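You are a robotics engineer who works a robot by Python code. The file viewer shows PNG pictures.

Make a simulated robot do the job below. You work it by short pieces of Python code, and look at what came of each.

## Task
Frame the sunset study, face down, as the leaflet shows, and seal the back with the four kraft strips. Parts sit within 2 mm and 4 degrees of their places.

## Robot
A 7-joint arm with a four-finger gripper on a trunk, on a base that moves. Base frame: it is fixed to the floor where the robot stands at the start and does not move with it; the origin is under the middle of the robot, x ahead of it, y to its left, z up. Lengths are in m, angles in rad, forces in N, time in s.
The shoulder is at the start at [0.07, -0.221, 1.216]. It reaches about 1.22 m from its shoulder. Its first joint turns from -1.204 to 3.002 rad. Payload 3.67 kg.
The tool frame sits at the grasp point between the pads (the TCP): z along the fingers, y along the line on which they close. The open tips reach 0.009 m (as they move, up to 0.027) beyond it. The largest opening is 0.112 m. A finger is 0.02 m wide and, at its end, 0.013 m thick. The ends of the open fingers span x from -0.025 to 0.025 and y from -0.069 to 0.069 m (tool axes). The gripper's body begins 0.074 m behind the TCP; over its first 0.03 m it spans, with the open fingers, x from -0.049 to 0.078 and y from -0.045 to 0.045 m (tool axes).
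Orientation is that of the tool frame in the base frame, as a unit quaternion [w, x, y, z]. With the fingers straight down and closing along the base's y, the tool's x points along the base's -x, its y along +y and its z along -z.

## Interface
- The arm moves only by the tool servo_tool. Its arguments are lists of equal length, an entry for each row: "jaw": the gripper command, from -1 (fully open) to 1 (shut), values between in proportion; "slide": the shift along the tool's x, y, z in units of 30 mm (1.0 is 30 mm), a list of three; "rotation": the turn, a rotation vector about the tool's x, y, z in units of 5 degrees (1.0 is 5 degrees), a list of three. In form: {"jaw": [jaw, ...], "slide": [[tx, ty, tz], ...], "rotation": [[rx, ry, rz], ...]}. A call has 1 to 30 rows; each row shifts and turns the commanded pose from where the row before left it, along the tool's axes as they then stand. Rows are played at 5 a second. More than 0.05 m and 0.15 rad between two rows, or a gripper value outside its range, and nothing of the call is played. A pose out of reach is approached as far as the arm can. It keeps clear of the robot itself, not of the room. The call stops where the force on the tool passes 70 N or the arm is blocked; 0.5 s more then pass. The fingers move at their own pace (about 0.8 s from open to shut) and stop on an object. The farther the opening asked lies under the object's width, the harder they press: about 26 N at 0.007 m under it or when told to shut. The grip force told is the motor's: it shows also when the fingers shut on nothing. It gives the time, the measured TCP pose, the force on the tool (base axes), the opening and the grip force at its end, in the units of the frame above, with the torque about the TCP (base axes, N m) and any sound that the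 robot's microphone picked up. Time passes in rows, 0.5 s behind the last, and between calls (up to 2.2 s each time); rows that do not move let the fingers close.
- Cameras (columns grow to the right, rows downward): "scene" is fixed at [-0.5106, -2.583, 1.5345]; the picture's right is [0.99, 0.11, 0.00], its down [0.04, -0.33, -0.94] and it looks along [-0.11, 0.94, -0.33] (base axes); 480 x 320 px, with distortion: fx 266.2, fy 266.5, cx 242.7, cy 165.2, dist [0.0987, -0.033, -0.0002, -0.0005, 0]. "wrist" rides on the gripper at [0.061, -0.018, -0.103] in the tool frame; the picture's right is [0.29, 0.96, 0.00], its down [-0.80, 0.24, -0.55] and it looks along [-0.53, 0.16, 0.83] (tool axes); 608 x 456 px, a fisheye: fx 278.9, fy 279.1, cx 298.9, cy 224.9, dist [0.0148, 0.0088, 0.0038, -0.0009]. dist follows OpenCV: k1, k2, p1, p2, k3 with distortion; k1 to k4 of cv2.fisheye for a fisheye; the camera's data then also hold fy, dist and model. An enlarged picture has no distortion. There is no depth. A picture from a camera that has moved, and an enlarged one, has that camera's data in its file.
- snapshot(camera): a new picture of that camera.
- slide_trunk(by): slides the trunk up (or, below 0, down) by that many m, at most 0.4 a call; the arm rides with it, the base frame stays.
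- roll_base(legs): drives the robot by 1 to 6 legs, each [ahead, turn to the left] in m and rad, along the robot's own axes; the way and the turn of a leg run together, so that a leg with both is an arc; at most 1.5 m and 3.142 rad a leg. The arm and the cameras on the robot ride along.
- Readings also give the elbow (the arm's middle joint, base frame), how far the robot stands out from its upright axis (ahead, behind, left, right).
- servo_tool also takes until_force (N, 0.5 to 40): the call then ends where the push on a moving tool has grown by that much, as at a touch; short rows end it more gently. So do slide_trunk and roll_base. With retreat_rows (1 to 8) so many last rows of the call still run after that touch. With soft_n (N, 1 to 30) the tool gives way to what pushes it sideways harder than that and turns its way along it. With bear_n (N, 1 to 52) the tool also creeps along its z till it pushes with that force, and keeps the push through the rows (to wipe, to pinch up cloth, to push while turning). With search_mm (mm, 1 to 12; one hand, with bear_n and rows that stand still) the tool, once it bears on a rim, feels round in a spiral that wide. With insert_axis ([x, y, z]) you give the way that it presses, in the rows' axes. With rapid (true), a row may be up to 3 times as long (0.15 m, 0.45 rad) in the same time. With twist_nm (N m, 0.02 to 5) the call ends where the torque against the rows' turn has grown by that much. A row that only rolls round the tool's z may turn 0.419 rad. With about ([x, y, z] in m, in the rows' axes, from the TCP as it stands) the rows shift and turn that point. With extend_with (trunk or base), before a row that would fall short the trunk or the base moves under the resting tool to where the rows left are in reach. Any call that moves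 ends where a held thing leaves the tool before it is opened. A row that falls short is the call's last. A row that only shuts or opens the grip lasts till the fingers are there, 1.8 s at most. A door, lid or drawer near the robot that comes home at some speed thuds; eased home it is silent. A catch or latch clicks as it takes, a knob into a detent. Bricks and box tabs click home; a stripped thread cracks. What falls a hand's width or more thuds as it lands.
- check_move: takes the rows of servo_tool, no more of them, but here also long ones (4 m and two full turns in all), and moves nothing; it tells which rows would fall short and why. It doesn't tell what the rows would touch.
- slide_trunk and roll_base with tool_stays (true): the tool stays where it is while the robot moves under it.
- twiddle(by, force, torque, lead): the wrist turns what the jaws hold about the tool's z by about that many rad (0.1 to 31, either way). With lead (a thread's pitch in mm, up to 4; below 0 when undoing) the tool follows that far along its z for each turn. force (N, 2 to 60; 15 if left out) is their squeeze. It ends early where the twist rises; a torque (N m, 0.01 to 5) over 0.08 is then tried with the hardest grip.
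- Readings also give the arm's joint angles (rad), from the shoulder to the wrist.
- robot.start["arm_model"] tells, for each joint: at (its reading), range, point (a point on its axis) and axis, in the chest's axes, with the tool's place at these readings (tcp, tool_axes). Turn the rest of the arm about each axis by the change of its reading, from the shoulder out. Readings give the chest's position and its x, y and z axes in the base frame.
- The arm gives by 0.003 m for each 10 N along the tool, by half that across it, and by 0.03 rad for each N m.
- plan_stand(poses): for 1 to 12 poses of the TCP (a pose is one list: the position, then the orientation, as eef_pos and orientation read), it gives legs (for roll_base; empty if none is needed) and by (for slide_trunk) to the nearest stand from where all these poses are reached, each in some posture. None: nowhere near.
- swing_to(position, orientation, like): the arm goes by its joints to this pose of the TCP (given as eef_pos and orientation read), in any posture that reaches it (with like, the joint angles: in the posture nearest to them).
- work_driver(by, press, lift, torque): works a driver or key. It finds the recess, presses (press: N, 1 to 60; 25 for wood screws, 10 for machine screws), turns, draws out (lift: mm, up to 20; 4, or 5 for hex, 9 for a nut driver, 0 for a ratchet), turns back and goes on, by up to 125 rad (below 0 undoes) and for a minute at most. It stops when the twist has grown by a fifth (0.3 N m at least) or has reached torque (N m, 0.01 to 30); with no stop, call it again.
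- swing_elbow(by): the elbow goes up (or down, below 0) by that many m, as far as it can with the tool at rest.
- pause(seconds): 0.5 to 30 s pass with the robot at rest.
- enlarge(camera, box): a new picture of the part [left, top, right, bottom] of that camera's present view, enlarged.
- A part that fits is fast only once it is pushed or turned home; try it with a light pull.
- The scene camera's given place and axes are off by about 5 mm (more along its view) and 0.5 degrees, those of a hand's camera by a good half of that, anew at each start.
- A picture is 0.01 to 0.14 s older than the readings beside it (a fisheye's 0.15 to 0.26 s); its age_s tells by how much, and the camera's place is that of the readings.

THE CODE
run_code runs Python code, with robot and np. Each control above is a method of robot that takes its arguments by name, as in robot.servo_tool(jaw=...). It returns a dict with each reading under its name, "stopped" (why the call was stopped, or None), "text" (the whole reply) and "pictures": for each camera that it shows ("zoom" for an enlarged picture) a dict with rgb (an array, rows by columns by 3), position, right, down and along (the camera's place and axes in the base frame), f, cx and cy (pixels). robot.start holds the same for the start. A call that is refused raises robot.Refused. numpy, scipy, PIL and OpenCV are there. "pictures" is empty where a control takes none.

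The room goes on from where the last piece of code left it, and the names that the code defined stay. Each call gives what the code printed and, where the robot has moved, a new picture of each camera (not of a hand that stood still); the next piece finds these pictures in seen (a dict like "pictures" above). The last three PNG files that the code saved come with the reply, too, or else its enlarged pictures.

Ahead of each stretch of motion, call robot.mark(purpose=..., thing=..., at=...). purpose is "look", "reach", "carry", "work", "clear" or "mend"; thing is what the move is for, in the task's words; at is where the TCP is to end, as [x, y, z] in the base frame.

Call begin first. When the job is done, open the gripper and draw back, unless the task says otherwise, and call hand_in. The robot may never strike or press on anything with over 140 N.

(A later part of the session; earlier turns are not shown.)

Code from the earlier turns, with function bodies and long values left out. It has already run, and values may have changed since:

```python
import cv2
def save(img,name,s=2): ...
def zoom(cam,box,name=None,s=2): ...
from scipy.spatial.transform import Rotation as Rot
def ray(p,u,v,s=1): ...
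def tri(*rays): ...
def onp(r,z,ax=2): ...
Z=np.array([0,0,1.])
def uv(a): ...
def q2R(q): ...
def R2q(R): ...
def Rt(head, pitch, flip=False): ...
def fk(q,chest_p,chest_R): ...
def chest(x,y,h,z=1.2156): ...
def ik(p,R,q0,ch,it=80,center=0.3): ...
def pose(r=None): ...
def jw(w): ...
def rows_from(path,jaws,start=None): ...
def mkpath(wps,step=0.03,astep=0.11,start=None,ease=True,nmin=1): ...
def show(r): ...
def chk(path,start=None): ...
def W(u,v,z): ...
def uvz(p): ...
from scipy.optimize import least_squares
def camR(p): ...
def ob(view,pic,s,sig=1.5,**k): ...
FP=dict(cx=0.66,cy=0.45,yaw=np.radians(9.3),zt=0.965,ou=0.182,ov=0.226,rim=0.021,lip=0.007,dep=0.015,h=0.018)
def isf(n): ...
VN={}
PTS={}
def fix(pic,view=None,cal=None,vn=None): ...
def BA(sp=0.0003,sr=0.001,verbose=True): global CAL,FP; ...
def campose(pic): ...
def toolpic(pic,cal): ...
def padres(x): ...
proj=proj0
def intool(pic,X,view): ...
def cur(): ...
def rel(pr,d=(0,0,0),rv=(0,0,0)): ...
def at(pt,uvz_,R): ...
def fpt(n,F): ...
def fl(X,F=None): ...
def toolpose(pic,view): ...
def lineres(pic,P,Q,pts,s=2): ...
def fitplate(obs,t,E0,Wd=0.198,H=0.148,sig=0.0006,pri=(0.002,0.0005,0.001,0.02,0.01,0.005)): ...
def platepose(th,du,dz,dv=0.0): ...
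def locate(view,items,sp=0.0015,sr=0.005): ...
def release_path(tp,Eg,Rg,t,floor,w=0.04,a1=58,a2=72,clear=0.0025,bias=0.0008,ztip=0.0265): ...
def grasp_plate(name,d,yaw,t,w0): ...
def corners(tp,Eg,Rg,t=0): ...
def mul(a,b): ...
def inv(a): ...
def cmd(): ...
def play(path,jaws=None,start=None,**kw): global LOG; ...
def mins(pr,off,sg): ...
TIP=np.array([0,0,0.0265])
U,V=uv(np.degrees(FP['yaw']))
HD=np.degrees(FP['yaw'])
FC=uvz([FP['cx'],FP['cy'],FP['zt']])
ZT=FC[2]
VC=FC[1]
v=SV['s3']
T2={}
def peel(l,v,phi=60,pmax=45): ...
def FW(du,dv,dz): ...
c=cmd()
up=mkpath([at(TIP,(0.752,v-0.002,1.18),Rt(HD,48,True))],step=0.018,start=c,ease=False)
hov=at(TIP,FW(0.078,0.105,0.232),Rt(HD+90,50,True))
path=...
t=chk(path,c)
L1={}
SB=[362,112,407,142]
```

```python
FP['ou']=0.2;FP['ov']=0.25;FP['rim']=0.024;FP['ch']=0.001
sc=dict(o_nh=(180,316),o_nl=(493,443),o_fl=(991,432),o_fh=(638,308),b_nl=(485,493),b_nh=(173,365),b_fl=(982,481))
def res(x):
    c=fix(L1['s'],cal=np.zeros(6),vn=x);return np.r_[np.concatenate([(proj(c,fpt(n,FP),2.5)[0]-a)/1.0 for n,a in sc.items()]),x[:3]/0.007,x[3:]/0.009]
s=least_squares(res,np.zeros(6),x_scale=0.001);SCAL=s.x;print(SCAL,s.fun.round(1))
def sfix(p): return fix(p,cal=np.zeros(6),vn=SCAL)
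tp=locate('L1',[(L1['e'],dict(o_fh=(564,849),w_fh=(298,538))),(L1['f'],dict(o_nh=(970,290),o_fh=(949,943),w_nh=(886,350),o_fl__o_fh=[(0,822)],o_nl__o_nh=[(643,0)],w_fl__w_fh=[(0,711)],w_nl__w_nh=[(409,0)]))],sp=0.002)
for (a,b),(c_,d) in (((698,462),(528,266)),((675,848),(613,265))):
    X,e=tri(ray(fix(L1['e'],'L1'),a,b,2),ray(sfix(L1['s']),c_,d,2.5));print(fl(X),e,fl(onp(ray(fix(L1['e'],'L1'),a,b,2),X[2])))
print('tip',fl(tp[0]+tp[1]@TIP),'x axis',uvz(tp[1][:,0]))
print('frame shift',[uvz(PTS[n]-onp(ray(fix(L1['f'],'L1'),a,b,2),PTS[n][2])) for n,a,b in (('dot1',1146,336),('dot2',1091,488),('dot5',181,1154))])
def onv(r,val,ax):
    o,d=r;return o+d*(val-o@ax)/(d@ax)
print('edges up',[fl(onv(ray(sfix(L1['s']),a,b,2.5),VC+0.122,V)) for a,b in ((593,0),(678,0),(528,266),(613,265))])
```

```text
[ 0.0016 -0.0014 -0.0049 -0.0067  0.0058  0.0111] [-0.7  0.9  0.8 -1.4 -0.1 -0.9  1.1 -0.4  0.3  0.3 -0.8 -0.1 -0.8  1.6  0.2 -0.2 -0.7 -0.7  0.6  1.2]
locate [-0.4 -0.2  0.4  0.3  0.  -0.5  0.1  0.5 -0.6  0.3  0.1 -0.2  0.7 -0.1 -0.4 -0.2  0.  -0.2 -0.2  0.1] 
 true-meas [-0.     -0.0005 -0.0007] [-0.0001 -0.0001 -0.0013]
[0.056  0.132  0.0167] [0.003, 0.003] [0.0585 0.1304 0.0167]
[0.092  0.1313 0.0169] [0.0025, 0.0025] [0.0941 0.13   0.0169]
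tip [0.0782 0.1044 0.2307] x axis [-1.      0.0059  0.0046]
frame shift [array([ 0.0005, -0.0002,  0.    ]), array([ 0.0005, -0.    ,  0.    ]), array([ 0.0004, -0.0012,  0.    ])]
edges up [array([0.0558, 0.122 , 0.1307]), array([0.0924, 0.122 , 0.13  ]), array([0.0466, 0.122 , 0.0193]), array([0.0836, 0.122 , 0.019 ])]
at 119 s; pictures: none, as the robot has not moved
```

```python
def orange(p):
    hsv=cv2.cvtColor(np.ascontiguousarray(p['rgb']).astype(np.uint8),cv2.COLOR_RGB2HSV);return ((hsv[...,1]>125)&(hsv[...,0]<17)&(hsv[...,0]>6)&(hsv[...,2]>50)).astype(np.uint8)
for i in range(4):
    r=robot.pause(seconds=0.5)
    p=zoom('wrist',[150,55,240,130]);m=cv2.morphologyEx(orange(p),cv2.MORPH_OPEN,np.ones((5,5)));ys,xs=np.nonzero(m);k=np.argmin(ys+0.3*xs)
    print(r['t'],p['age_s'],xs[k]*2,ys[k]*2)
save(p['rgb'],'a.png',1)
```

```text
119.3 0.214 594 446
119.8 0.224 338 386
120.3 0.234 758 486
120.8 0.21 446 412
at 121 s; pictures: scene, wrist, a.png
```

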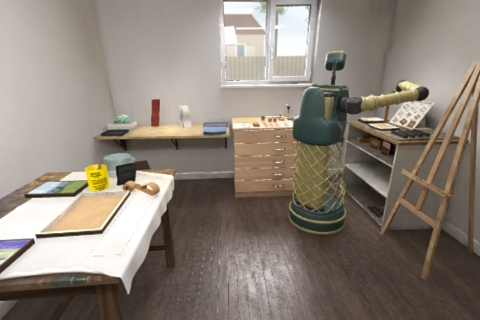

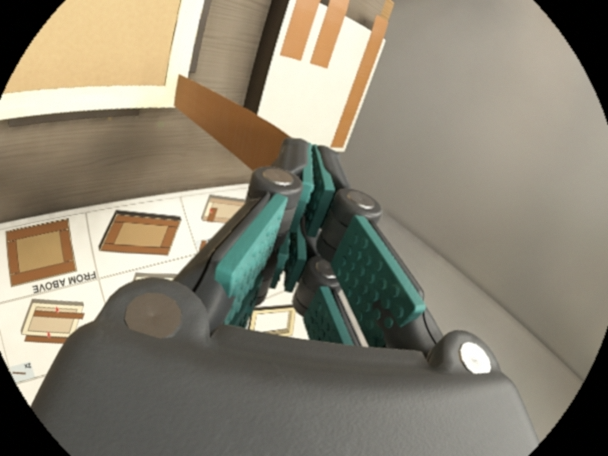

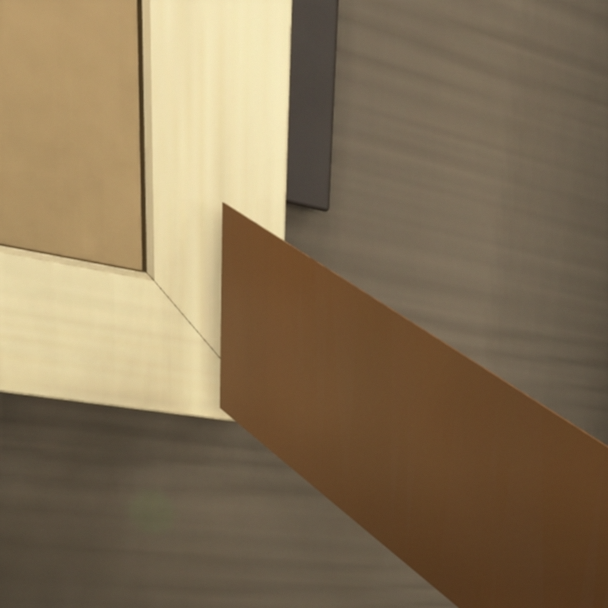

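```python
def endpos(p,view,z):
    m=cv2.morphologyEx(orange(p),cv2.MORPH_OPEN,np.ones((3,3)));ys,xs=np.nonzero(m);k=np.argmin(ys+0.3*xs);return fl(onp(ray(fix(p,view),xs[k],ys[k]),ZT+z))
for dt in (4,0.6,0.6):
    r=robot.pause(seconds=dt)
    p=zoom('wrist',[150,55,240,130]);print(r['t'],p['age_s'],endpos(p,'L1',0.017))
save(p['rgb'],'a.png',1)
```

```text
124.8 0.21 [0.0586 0.1194 0.017 ]
125.5 0.21 [0.0583 0.1091 0.017 ]
126.0 0.21 [0.0584 0.1268 0.017 ]
at 126 s; pictures: scene, wrist, a.png
```

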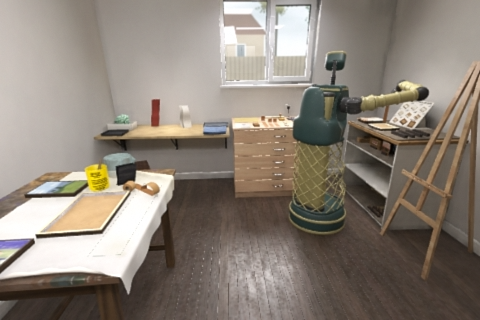

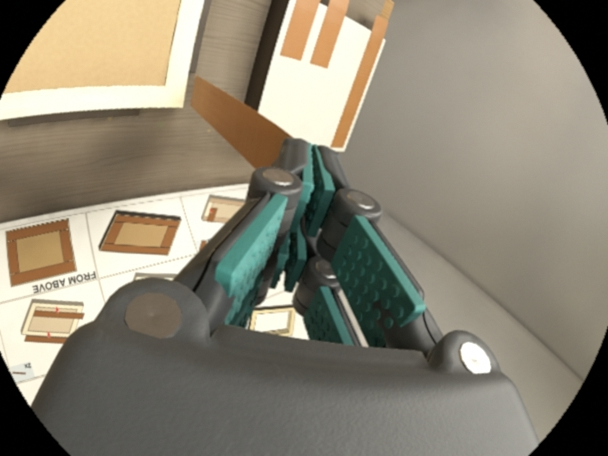

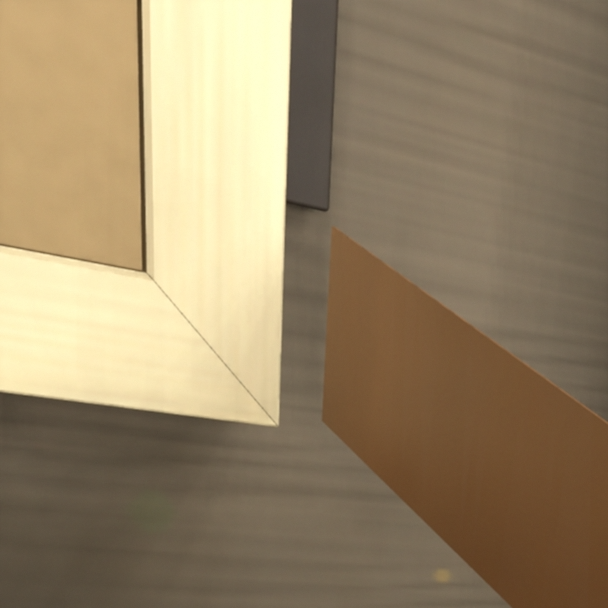

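```python
from scipy.optimize import minimize
def chain(h,pitch,n=7,l=0.03025,k=4.5,ext=0.0046,x0=None):
    # angles below horizontal of the n free segments; returns angles, span, lowest z
    a0=np.radians(pitch);z0=(h-ext*np.sin(a0))/l
    def zs(a): return z0-np.cumsum(np.sin(a))
    def En(a): return np.sum(zs(a)+0.5*np.sin(a))+0.5*k*np.sum(np.diff(np.r_[a0,a])**2)
    s=minimize(En,np.full(n,1.3) if x0 is None else x0,constraints=[dict(type='ineq',fun=zs)],method='SLSQP',options=dict(maxiter=300,ftol=1e-12))
    return s.x,ext*np.cos(a0)+l*np.cos(s.x).sum(),zs(s.x)[-1]*l
for k in (3,4.5,6):
    a,sp,z=chain(0.2307,50,k=k);print('k',k,'hang',sp,z);out=[]
    for h in (0.212,0.21,0.205,0.2,0.19,0.175,0.16,0.14,0.12,0.102,0.08,0.06,0.04,0.02,0.01):
        a,sp,z=chain(h,50,k=k,x0=a-0.02);out.append(round(float(sp),4))
    print(out)
for dt in (20,0.6,0.6):
    r=robot.pause(seconds=dt)
    p=zoom('wrist',[150,55,240,130]);print(r['t'],p['age_s'],endpos(p,'L1',0.017))
L1['e2']=p;save(p['rgb'],'a.png',2);L1['s2']=zoom('scene',SB,'c.png',2.5)
```

```text
k 3 hang 0.010789466779468416 0.0159616554538636
[0.0344, 0.0417, 0.0544, 0.0637, 0.0774, 0.0919, 0.1022, 0.1236, 0.1426, 0.1592, 0.1778, 0.191, 0.2028, 0.2112, 0.214]
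k 4.5 hang 0.014083938293322013 0.01631724048987848
[0.0367, 0.0453, 0.0596, 0.0699, 0.0852, 0.1014, 0.1132, 0.1302, 0.1479, 0.1643, 0.1803, 0.1933, 0.2038, 0.2114, 0.214]
k 6 hang 0.017199867987008267 0.016675990966166312
[0.0372, 0.0471, 0.0628, 0.0739, 0.0904, 0.1079, 0.1207, 0.134, 0.1527, 0.1669, 0.1823, 0.1947, 0.2043, 0.2115, 0.214]
146.1 0.211 [0.0582 0.1165 0.017 ]
146.7 0.211 [0.0582 0.1165 0.017 ]
147.2 0.211 [0.0582 0.1165 0.017 ]
at 147 s; pictures: scene, wrist, a.png, c.png
```

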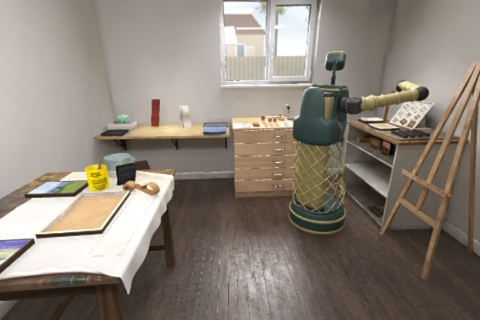

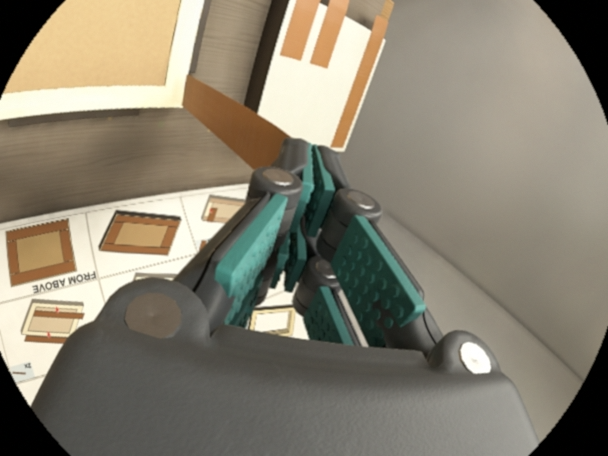

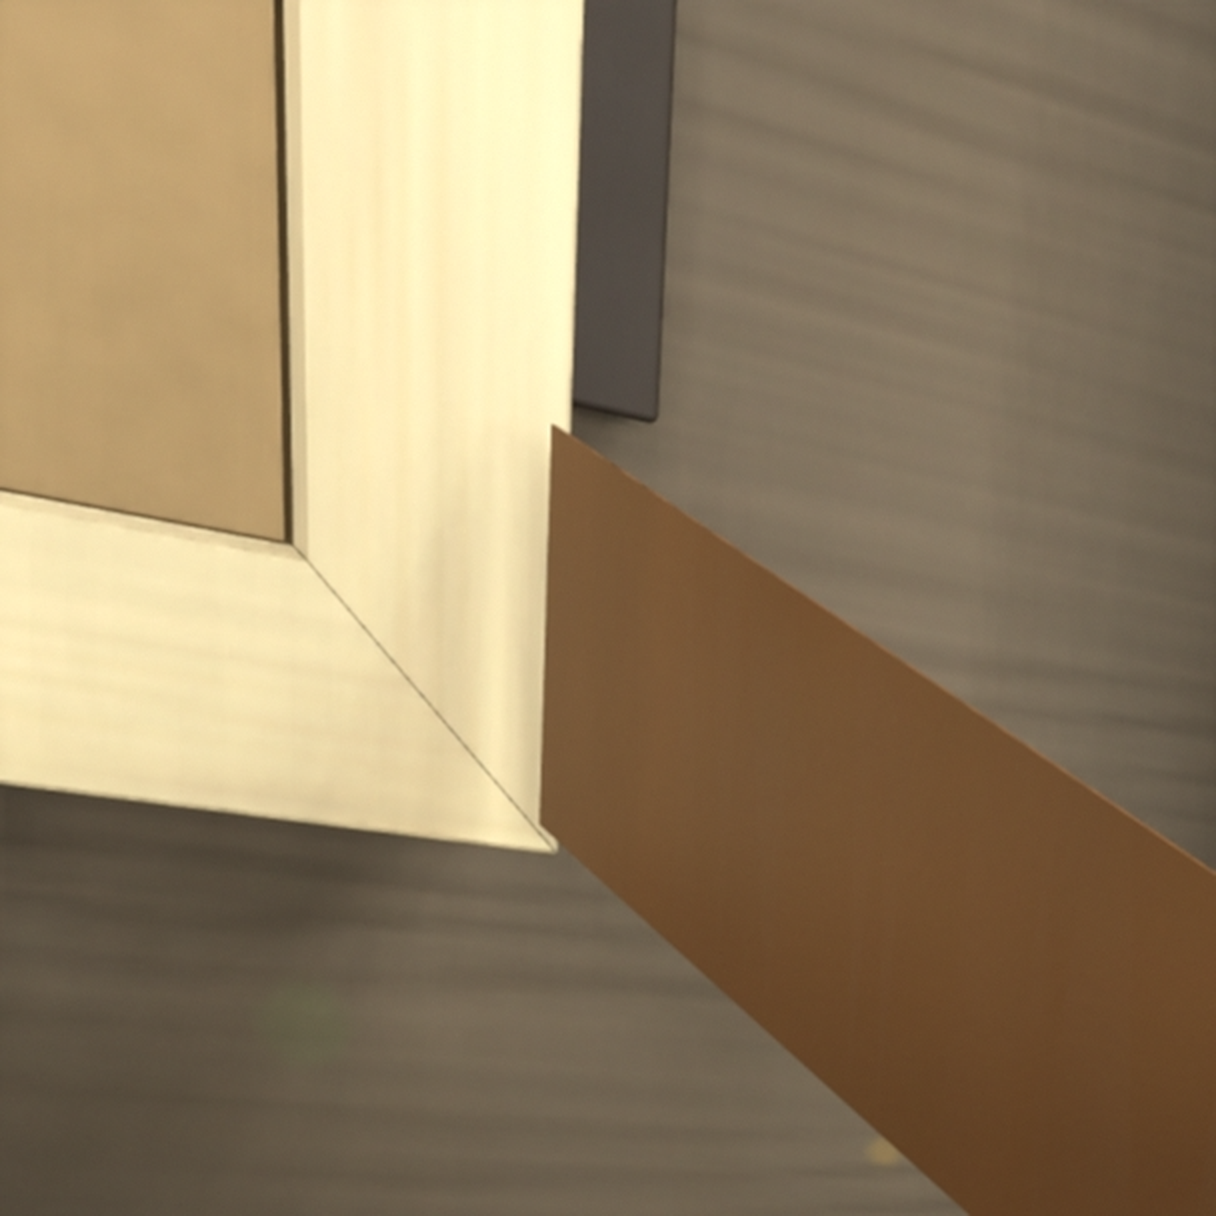

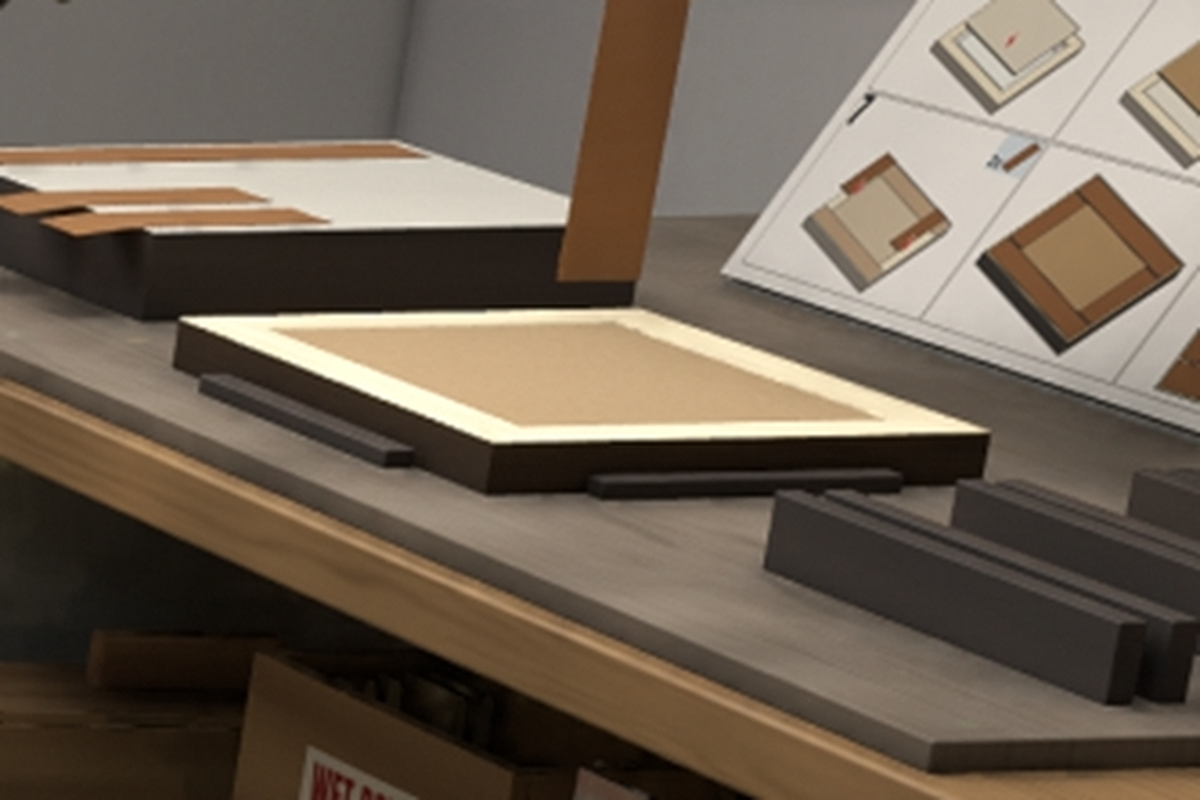

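```python
def edges_auto(pic,view,lines,rng=7,step=0.004,thr=25,excl=None):
    # lines: name -> (P,Q,side point that is bright); returns sub-pixel edge points (scale 2)
    from scipy.ndimage import map_coordinates,gaussian_filter
    g=gaussian_filter(pic['rgb'].astype(float).mean(2),0.7);c=fix(pic,view);out={}
    for n,(P,Q,Bp) in lines.items():
        m=int(np.linalg.norm(Q-P)/step);X=P+(Q-P)*np.linspace(0.03,0.97,m)[:,None]
        ok=(X-c['position'])@c['along']>0.02;X=X[ok]
        if not len(X):continue
        a=proj(c,X);d=proj(c,X+(Q-P)*0.001)-a;d/=np.linalg.norm(d,axis=1)[:,None];nn=np.c_[-d[:,1],d[:,0]]
        sg=np.sign(((proj(c,X+Bp*0.001)-a)*nn).sum(1));nn*=sg[:,None];pts=[]
        ts=np.arange(-rng,rng+0.01,0.25)
        for p,v in zip(a,nn):
            if not(rng<p[0]<g.shape[1]-1-rng and rng<p[1]<g.shape[0]-1-rng):continue
            pr=map_coordinates(g,[p[1]+ts*v[1],p[0]+ts*v[0]],order=1);gr=np.convolve(np.gradient(pr),np.ones(5)/5,'same');i=np.argmax(gr)
            if i<8 or i>len(ts)-9 or pr[i+8]-pr[i-8]<thr:continue
            w=np.maximum(gr[i-4:i+5],0);t=(w*ts[i-4:i+5]).sum()/w.sum();pts.append(tuple((p+t*v+0.5)*2-0.5))
        if len(pts)>2:out[n]=pts
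    return out
def outer_lines(): return {'o_nl__o_nh':(fpt('o_nl',FP),fpt('o_nh',FP),U),'o_fl__o_fh':(fpt('o_fl',FP),fpt('o_fh',FP),-U),'o_nl__o_fl':(fpt('o_nl',FP),fpt('o_fl',FP),V),'o_nh__o_fh':(fpt('o_nh',FP),fpt('o_fh',FP),-V)}
def autoloc(view,pics,x0=None,sp=0.0015,sr=0.004):
    VN[view]=np.zeros(6) if x0 is None else x0
    for it in range(3):
        E_=[(p,edges_auto(p,view,outer_lines(),rng=max(5,int(p['f']*[0.025,0.01,0.005][it])),thr=45)) for p in pics]
        data=[]
        for p,e in E_:
            for n,pts in e.items():
                a=(np.array(pts)+0.5)/2-0.5;d=np.c_[(a[:,0]-p['cx'])/p['f'],(a[:,1]-p['cy'])/p['f'],np.ones(len(a))];d/=np.linalg.norm(d,axis=1)[:,None]
                n1,n2=n.split('__');data.append((p,n,fpt(n1,FP)-Z*0.0007,fpt(n2,FP)-Z*0.0007,d))
        def res(x,split=False):
            r=[]
            for p,n,P,Q,d in data:
                c=fix(p,vn=x);o=c['position'];nn=np.cross(P-o,Q-o);nn/=np.linalg.norm(nn);r.append(d@(camR(c).T@nn)/0.002)
            return r if split else np.concatenate(r+[x[:3]/sp,x[3:]/sr])
        s=least_squares(res,VN[view],x_scale=0.001,loss='cauchy',f_scale=[3,1.5,1][it]);VN[view]=s.x
    print('autoloc',[(dd[1],len(r),int((abs(r)<0.7).sum()),round(float(np.median(r)),2)) for dd,r in zip(data,res(s.x,True))])
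    tp=toolpose(pics[0],view);cp=campose(pics[0]);print(' true-meas',uvz(tp[0]-cp[0]),uvz(Rot.from_matrix(tp[1]@cp[1].T).as_rotvec()),'tip',fl(tp[0]+tp[1]@TIP),'x axis',uvz(tp[1][:,0]));return tp
L1['f2']=zoom('wrist',[60,0,300,180])
tp=autoloc('L1b',[L1['e2'],L1['f2']])
print(proj(fix(L1['e2'],'L1b'),[fpt('o_fh',FP),fpt('w_fh',FP)],2))
for (a,b),(c_,d) in (((552,424),(556,281)),((539,823),(640,280))):
    X,e=tri(ray(fix(L1['e2'],'L1b'),a,b,2),ray(sfix(L1['s2']),c_,d,2.5));print(fl(X),e,fl(onp(ray(fix(L1['e2'],'L1b'),a,b,2),X[2])))
```

```text
autoloc [('o_fl__o_fh', 11, 11, 0.01), ('o_nh__o_fh', 9, 9, -0.1), ('o_nl__o_nh', 18, 18, -0.0), ('o_fl__o_fh', 57, 57, 0.0), ('o_nh__o_fh', 49, 40, -0.01)]
 true-meas [-0.0005  0.0002 -0.0009] [ 0.0008 -0.0007 -0.001 ] tip [0.0773 0.1047 0.2302] x axis [-1.      0.0057  0.0038]
[[558.4106 855.6294]
 [293.7818 546.2379]]
[0.0578 0.1183 0.0134] [0.0, 0.0] [0.0578 0.1183 0.0134]
[0.0939 0.1181 0.0132] [0.0003, 0.0003] [0.0936 0.1182 0.0132]
at 147 s; pictures: 264_zoom.png
```

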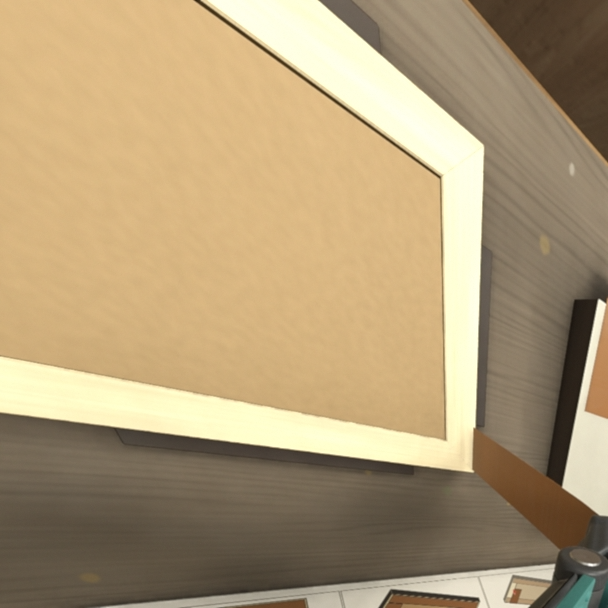

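```python
c=cmd()
d=[(0.0023*f,0.0028*f,-0.008*f) for f in (0.25,0.5,0.75,1)]+[(0.0023,0.0028,z) for z in (-0.010,-0.012,-0.0135,-0.0148,-0.0148,-0.0148)]
r=play([(c[0]+W(*x),c[1]) for x in d],1,start=c)
L2={};L2['e']=zoom('wrist',[150,55,240,130],'a.png',2);L2['f']=zoom('wrist',[60,0,300,180]);L2['s']=zoom('scene',SB,'c.png',2.5)
tp=autoloc('L2',[L2['e'],L2['f']])
```

```text
t 149.3 pos [0.7501 0.5466 1.1701] uvz [0.8279 0.4195 1.1701] pitch 50.08 xhead -261.21 xz 0.35 F [0.1, 0.1, -0.8] T [0.04, -0.02, 0.05] open 0.0004 grip 20.5 stopped None
    mean force: [-0.01, -0.58, 0.25] | joint angles: [1.789, 0.796, 1.485, 1.536, 1.868, 0.965, -1.794] | joints allow a turn about the tool's z of: [5.236, -1.222]
    meas [0.0801 0.0899 0.237 ] meas-target [-0.0003 -0.0008 -0.0001] [-0.0007  0.0037 -0.0039]
autoloc [('o_fl__o_fh', 12, 12, 0.01), ('o_nh__o_fh', 18, 15, 0.13), ('o_nl__o_nh', 14, 14, 0.0), ('o_fl__o_fh', 55, 55, 0.02), ('o_nh__o_fh', 49, 40, -0.09)]
 true-meas [-0.0012  0.0003 -0.001 ] [ 0.003  -0.0044  0.0004] tip [0.0789 0.1072 0.2157] x axis [-1.      0.0047  0.0014]
at 149 s; pictures: scene, wrist, a.png, c.png
```

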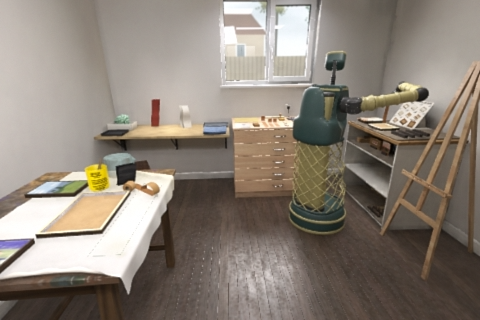

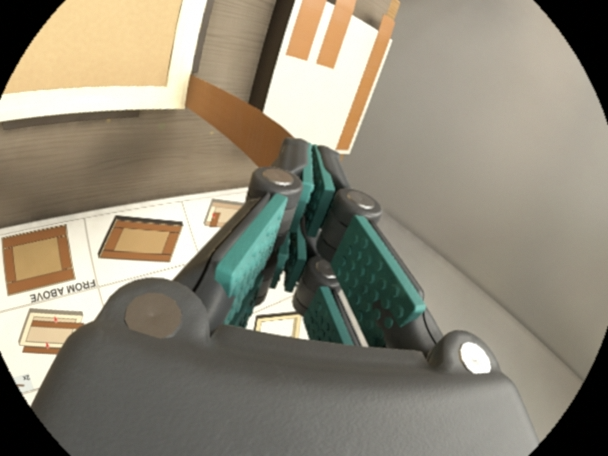

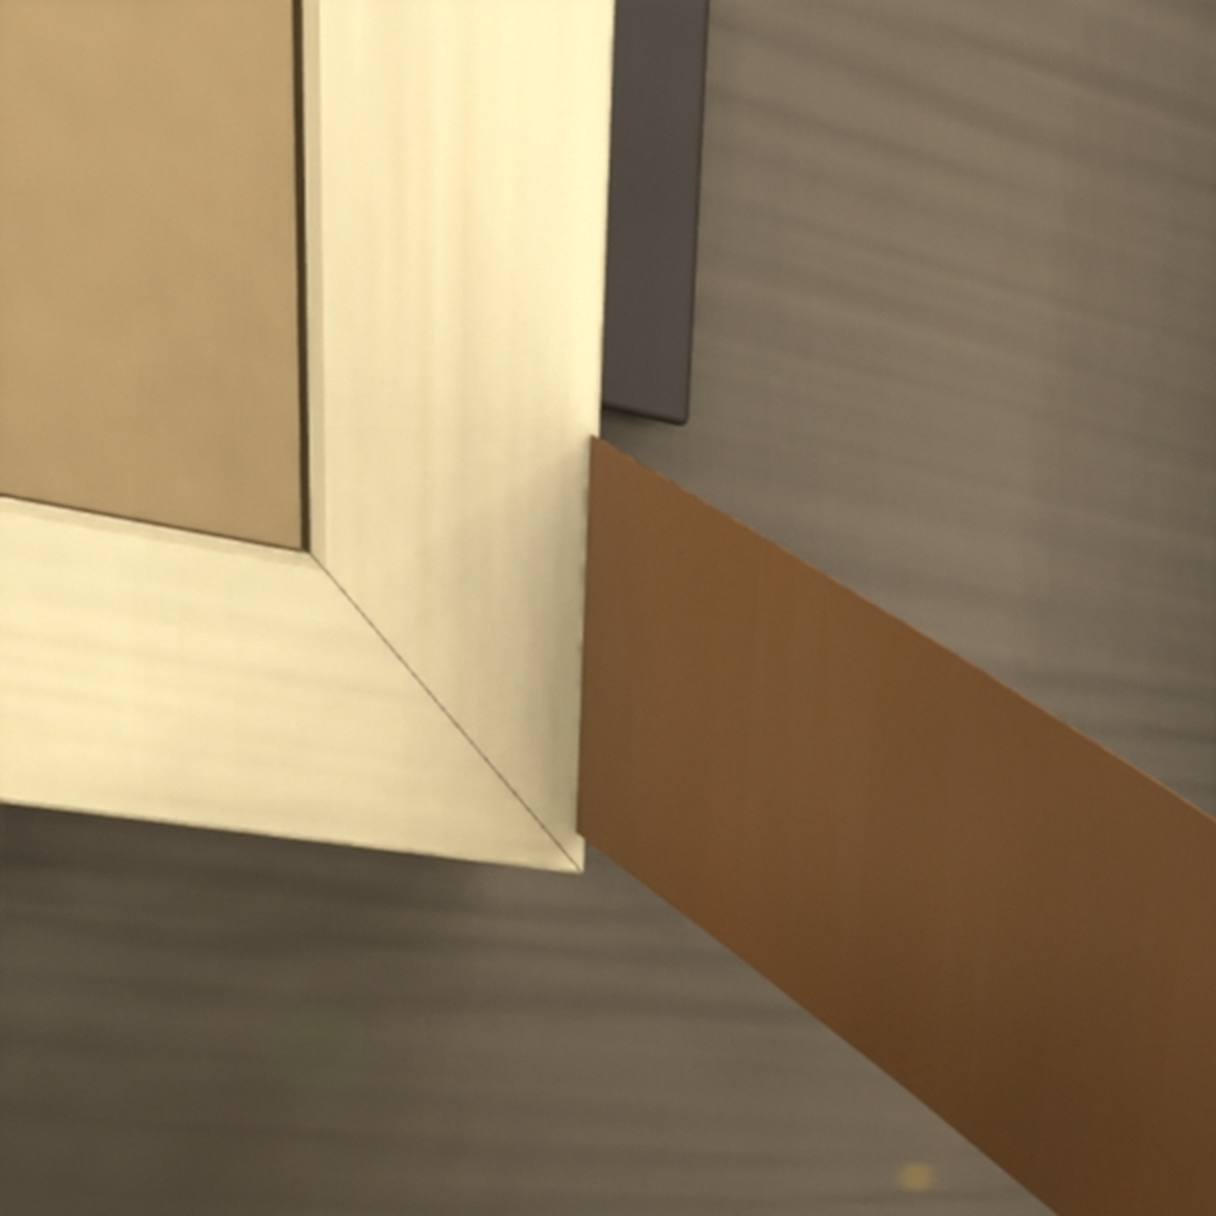

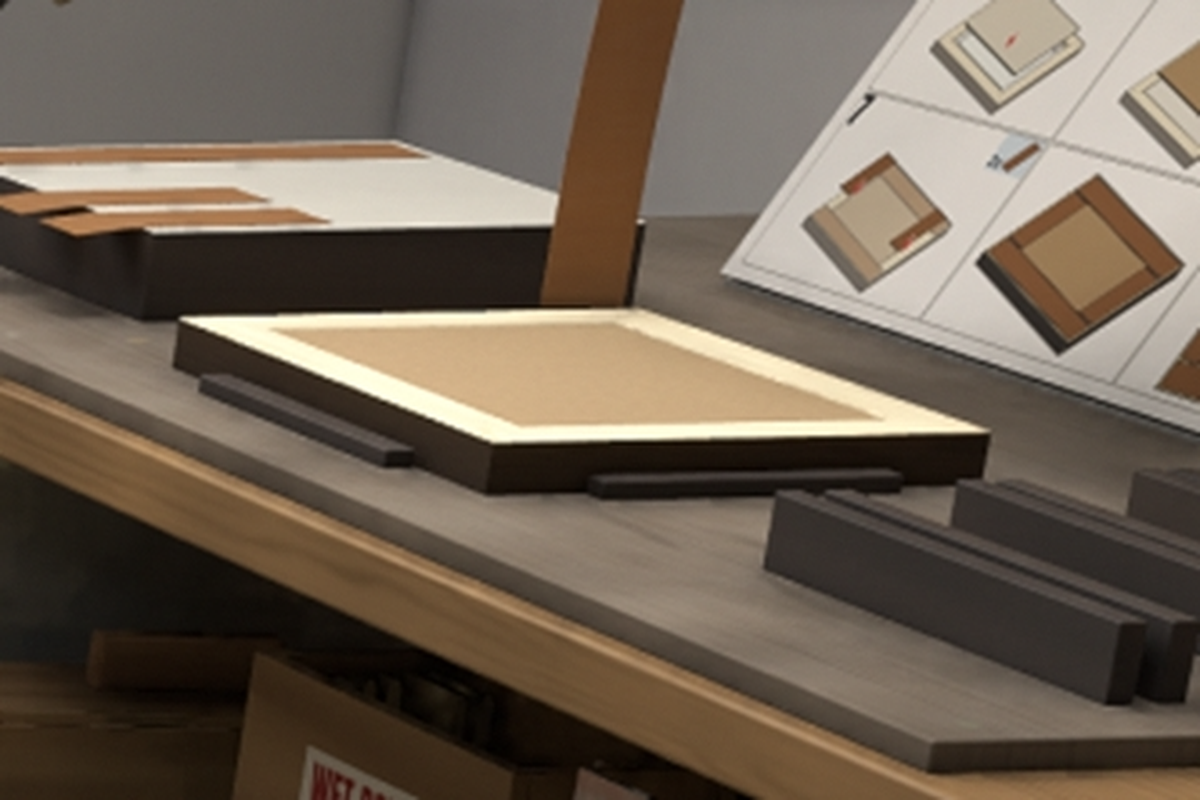

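```python
print([fl(onp(ray(fix(L2['e'],'L2'),a,b,2),ZT+0.001)) for a,b in ((591,434),(577,831))])
c=cmd()
d=[(0,-0.004,0),(0,-0.009,0),(0,-0.014,0),(0,-0.019,0),(0,-0.024,-0.0005),(0,-0.029,-0.0015),(0,-0.034,-0.003),(0,-0.034,-0.003)]
r=play([(c[0]+W(*x),c[1]) for x in d],1,start=c)
def boxat(X,hw=45,hh=38):
    p=robot.snapshot(camera='wrist')['pictures']['wrist'];a,b=proj(fix(p),X)[0];a=np.clip(a,hw,607-hw);b=np.clip(b,hh,455-hh);return [a-hw,b-hh,a+hw,b+hh]
def FX(*a): return W(*FW(*a))
L2={};L2['e']=zoom('wrist',boxat(FX(0.078,0.12,0)),'a.png',2);L2['f']=zoom('wrist',[60,0,300,180],'b.png',1);L2['s']=zoom('scene',SB,'c.png',2.5)
tp=autoloc('L2',[L2['e'],L2['f']])
```

```text
[array([0.0597, 0.124 , 0.001 ]), array([0.0955, 0.1241, 0.001 ])]
t 151.1 pos [0.7545 0.5135 1.1663] uvz [0.827  0.3861 1.1663] pitch 50.08 xhead -261.21 xz 0.35 F [-0.1, 0.0, -0.2] T [-0.03, -0.02, 0.04] open 0.0004 grip 19.7 stopped None
    joint angles: [1.792, 0.86, 1.484, 1.593, 1.871, 0.967, -1.803] | joints allow a turn about the tool's z of: [5.411, -1.222]
    meas [0.0795 0.057  0.2358] meas-target [-0.0008  0.0007  0.0018] [ 0.0007  0.0009 -0.0029]
autoloc [('o_fl__o_fh', 12, 12, -0.01), ('o_nh__o_fh', 13, 13, 0.01), ('o_nl__o_nh', 22, 22, -0.02), ('o_fl__o_fh', 57, 57, 0.01), ('o_nh__o_fh', 43, 43, 0.03)]
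 true-meas [-0.0002  0.0015 -0.0022] [ 0.0005 -0.0002 -0.0007] tip [0.0793 0.0756 0.2133] x axis [-1.      0.006   0.0039]
at 151 s; pictures: scene, wrist, a.png, b.png, c.png
```

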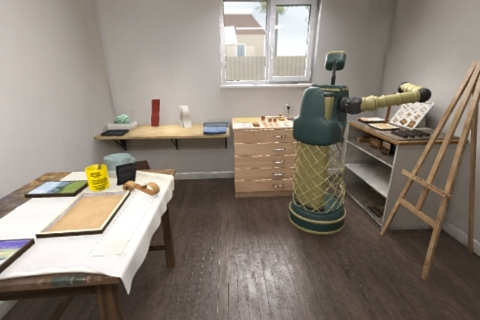

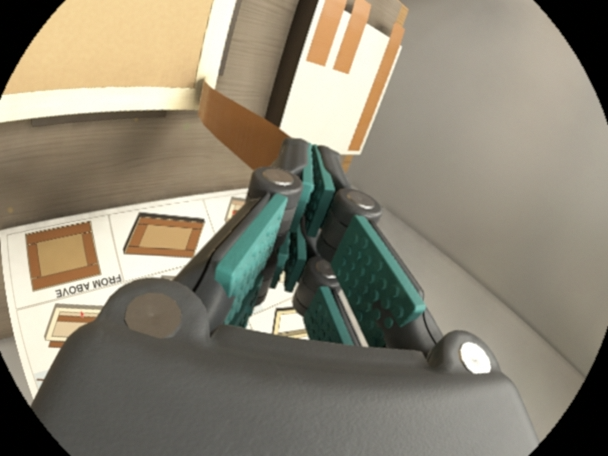

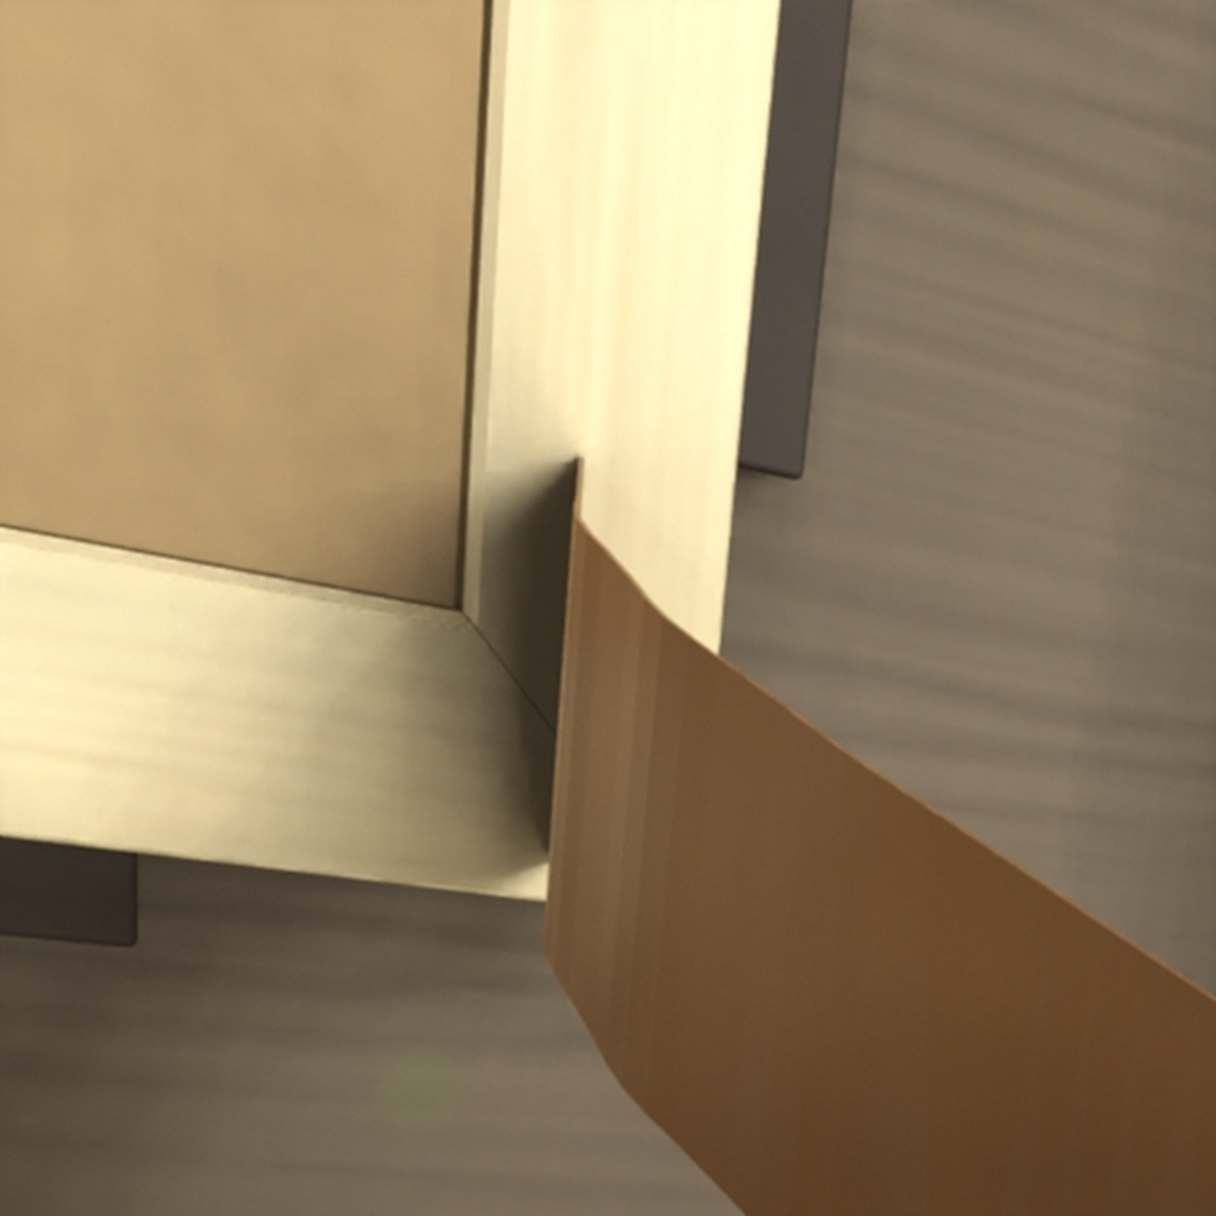

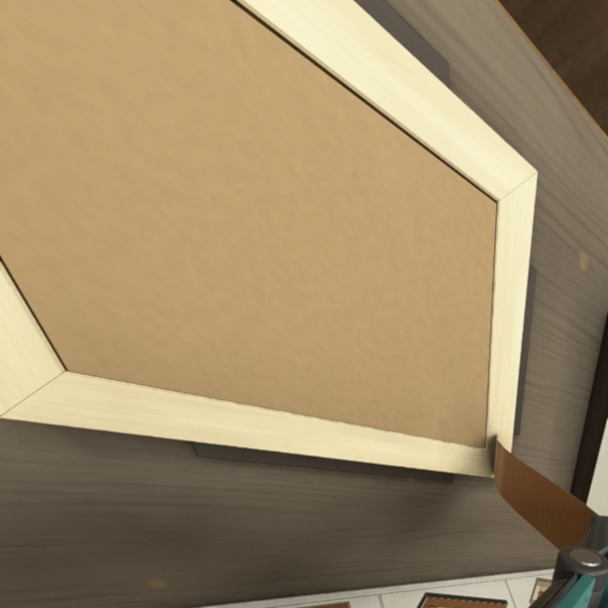

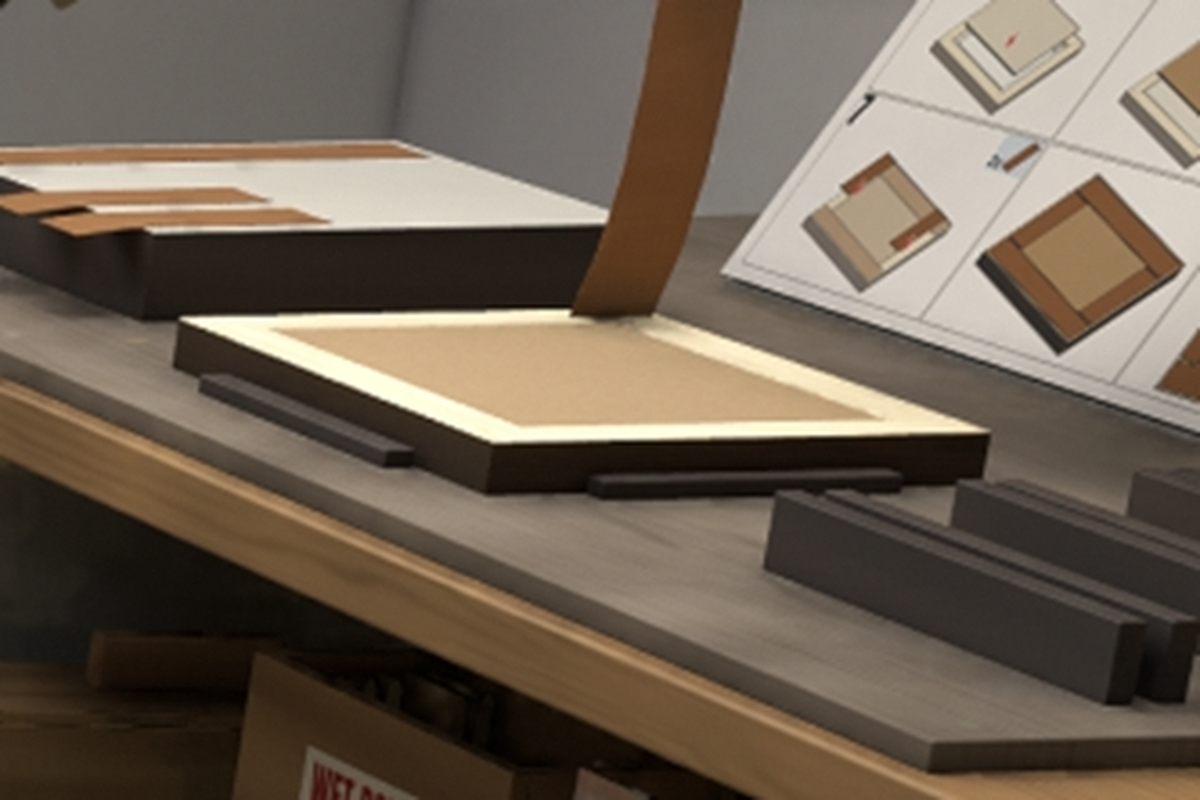

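```python
print(fl(onp(ray(fix(L2['e'],'L2'),582,457,2),ZT+0.001)),fl(tri(ray(fix(L2['e'],'L2'),582,457,2),ray(sfix(L2['s']),570,316,2.5))[0]))
def chainH(h,pitch,Hf,n=7,l=0.03025,k=4.5,ext=0.0085,x0=None):
    a0=np.radians(pitch);z0=(h-ext*np.sin(a0))/l
    def zs(a): return z0-np.cumsum(np.sin(a))
    def En(a): return np.sum(zs(a)+0.5*np.sin(a))+0.5*k*np.sum(np.diff(np.r_[a0,a])**2)-Hf*np.cos(a).sum()
    s=minimize(En,np.linspace(1.4,0.5,n) if x0 is None else x0,constraints=[dict(type='ineq',fun=zs)],method='SLSQP',options=dict(maxiter=400,ftol=1e-13))
    a=s.x;al=np.r_[a0,a];M=k*(2*al[1]-al[0]-al[2])
    N=(n-0.5)-(M+Hf*np.sin(a[0]))/np.cos(a[0])
    return a,ext*np.cos(a0)+l*np.cos(a).sum(),N
for h in (0.2133,0.208,0.2,0.19,0.175,0.16,0.14,0.11):
    print('h',h)
    for Hf in (-1.2,-0.8,-0.5,-0.25,0,0.25,0.5,0.8):
        a,sp,N=chainH(h,50,Hf);print('   H %.2f span %.4f H/N %.2f last %.0f'%(Hf,sp,Hf/N,np.degrees(a[-1])))
```

```text
[0.0595 0.1093 0.001 ] [0.0602 0.1092 0.0004]
h 0.2133
   H -1.20 span -0.0659 H/N -615900.55 last 133
   H -0.80 span -0.0432 H/N 259785.83 last 121
   H -0.50 span 0.0293 H/N -0.14 last 64
   H -0.25 span 0.0425 H/N -0.10 last 67
   H 0.00 span 0.0466 H/N 0.00 last 70
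   H 0.25 span 0.0484 H/N 0.38 last 72
   H 0.50 span 0.0557 H/N -1589380.87 last 69
   H 0.80 span 0.0759 H/N 739979.89 last 58
h 0.208
   H -1.20 span -0.0659 H/N -770417.51 last 133
   H -0.80 span -0.0432 H/N -356527.65 last 121
   H -0.50 span 0.0491 H/N -0.18 last 52
   H -0.25 span 0.0574 H/N -0.11 last 55
   H 0.00 span 0.0621 H/N 0.00 last 58
   H 0.25 span 0.0648 H/N 0.23 last 60
   H 0.50 span 0.0665 H/N 1.13 last 62
   H 0.80 span 0.0759 H/N -1277659.43 last 58
h 0.2
   H -1.20 span -0.0659 H/N 294255.21 last 133
   H -0.80 span 0.0502 H/N -0.26 last 37
   H -0.50 span 0.0650 H/N -0.20 last 40
   H -0.25 span 0.0725 H/N -0.12 last 43
   H 0.00 span 0.0775 H/N 0.00 last 45
   H 0.25 span 0.0810 H/N 0.19 last 48
   H 0.50 span 0.0835 H/N 0.57 last 50
   H 0.80 span 0.0856 H/N 2.37 last 52
h 0.19
   H -1.20 span 0.0348 H/N -0.34 last 23
   H -0.80 span 0.0668 H/N -0.29 last 24
   H -0.50 span 0.0789 H/N -0.21 last 28
   H -0.25 span 0.0860 H/N -0.12 last 31
   H 0.00 span 0.0914 H/N 0.00 last 33
   H 0.25 span 0.0955 H/N 0.17 last 36
   H 0.50 span 0.0985 H/N 0.43 last 38
   H 0.80 span 0.1013 H/N 1.06 last 40
h 0.175
   H -1.20 span 0.0625 H/N -0.41 last 5
   H -0.80 span 0.0829 H/N -0.32 last 9
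   H -0.50 span 0.0938 H/N -0.22 last 13
   H -0.25 span 0.1008 H/N -0.12 last 16
   H 0.00 span 0.1066 H/N 0.00 last 18
   H 0.25 span 0.1112 H/N 0.15 last 21
   H 0.50 span 0.1148 H/N 0.35 last 24
   H 0.80 span 0.1184 H/N 0.71 last 26
h 0.16
   H -1.20 span 0.0850 H/N -0.36 last -0
   H -0.80 span 0.0981 H/N -0.30 last 0
   H -0.50 span 0.1045 H/N -0.22 last 0
   H -0.25 span 0.1117 H/N -0.12 last 3
   H 0.00 span 0.1177 H/N 0.00 last 6
   H 0.25 span 0.1227 H/N 0.14 last 9
   H 0.50 span 0.1268 H/N 0.31 last 11
   H 0.80 span 0.1309 H/N 0.57 last 14
h 0.14
   H -1.20 span 0.1122 H/N -0.33 last -0
   H -0.80 span 0.1228 H/N -0.25 last 0
   H -0.50 span 0.1286 H/N -0.17 last -0
   H -0.25 span 0.1325 H/N -0.09 last 0
   H 0.00 span 0.1357 H/N 0.00 last 0
   H 0.25 span 0.1384 H/N 0.11 last 0
   H 0.50 span 0.1406 H/N 0.26 last -0
   H 0.80 span 0.1433 H/N 0.48 last 0
h 0.11
   H -1.20 span 0.1513 H/N -0.27 last 0
   H -0.80 span 0.1561 H/N -0.20 last 0
   H -0.50 span 0.1589 H/N -0.13 last 0
   H -0.25 span 0.1608 H/N -0.07 last 0
   H 0.00 span 0.1624 H/N 0.00 last 0
   H 0.25 span 0.1638 H/N 0.08 last -0
   H 0.50 span 0.1650 H/N 0.17 last 0
   H 0.80 span 0.1667 H/N 0.30 last -0
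at 151 s; pictures: none, as the robot has not moved
```

```python
def SP(du,dv,h,pitch): return at(TIP,FW(du,dv,h),Rt(HD+90,pitch,True))
robot.mark(purpose='mend',thing='long kraft strip',at=[float(a) for a in SP(0.0793,0.123,0.225,97)[0]])
c=cmd();off=(c[0]+c[1]@TIP)-(tp[0]+tp[1]@TIP);print('cmd-true',uvz(off))
off=W(0.0008,-0.0005,0.001)
f=np.array([0.06,0.16,0.29,0.43,0.57,0.71,0.84,0.94,1.0])
path=[SP(0.0793,0.0756+0.036*a,0.2133+0.0047*a,50+47*a) for a in f]+[SP(0.0793,0.1116,h,97) for h in (0.2195,0.221,0.2225,0.224,0.2255)]+[SP(0.0793,0.1116+0.0115*a,0.2255,97) for a in (1/16,3/16,6/16,10/16,13/16,15/16,1,1,1)]
path=[(p+off,R) for p,R in path]
t=chk(path,c)
if 'every row' in t:
    r=play(path,1,start=c)
    L3={};L3['e']=zoom('wrist',boxat(FX(0.078,0.12,0)),'a.png',2);L3['f']=zoom('wrist',[110,0,400,200],'b.png',1);L3['s']=zoom('scene',SB,'c.png',2.5)
    tp=autoloc('L3',[L3['e'],L3['f']])
```

```text
cmd-true [ 0.0007 -0.0021  0.0007]
23 rows: every row is in reach
t 155.7 pos [0.7437 0.5821 1.1853] uvz [0.8273 0.4555 1.1853] pitch 83.07 xhead -260.79 xz -0.25 F [-0.6, 1.3, -0.1] T [-0.01, -0.02, 0.01] open 0.0004 grip 20.7 stopped None
    mean force: [-0.06, 0.16, 0.11] | joint angles: [1.923, 0.347, 1.271, 1.028, 1.904, 1.71, -1.866] | joints allow a turn about the tool's z of: [5.061, -1.047]
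    meas [0.0796 0.1252 0.2518] meas-target [-0.0005 -0.0007 -0.001 ] [ 0.0028 -0.0045 -0.0033]
autoloc [('o_fl__o_fh', 13, 13, 0.02), ('o_nh__o_fh', 19, 19, -0.08), ('o_nl__o_nh', 35, 35, -0.05), ('o_fl__o_fh', 62, 62, -0.03), ('o_nl__o_fl', 43, 43, -0.01), ('o_nh__o_fh', 49, 49, -0.0)]
 true-meas [-0.0002  0.0007 -0.0009] [ 0.0001 -0.0006  0.0022] tip [0.0795 0.1227 0.2246] x axis [-1.      0.0011 -0.0051]
at 156 s; pictures: scene, wrist, a.png, b.png, c.png
```

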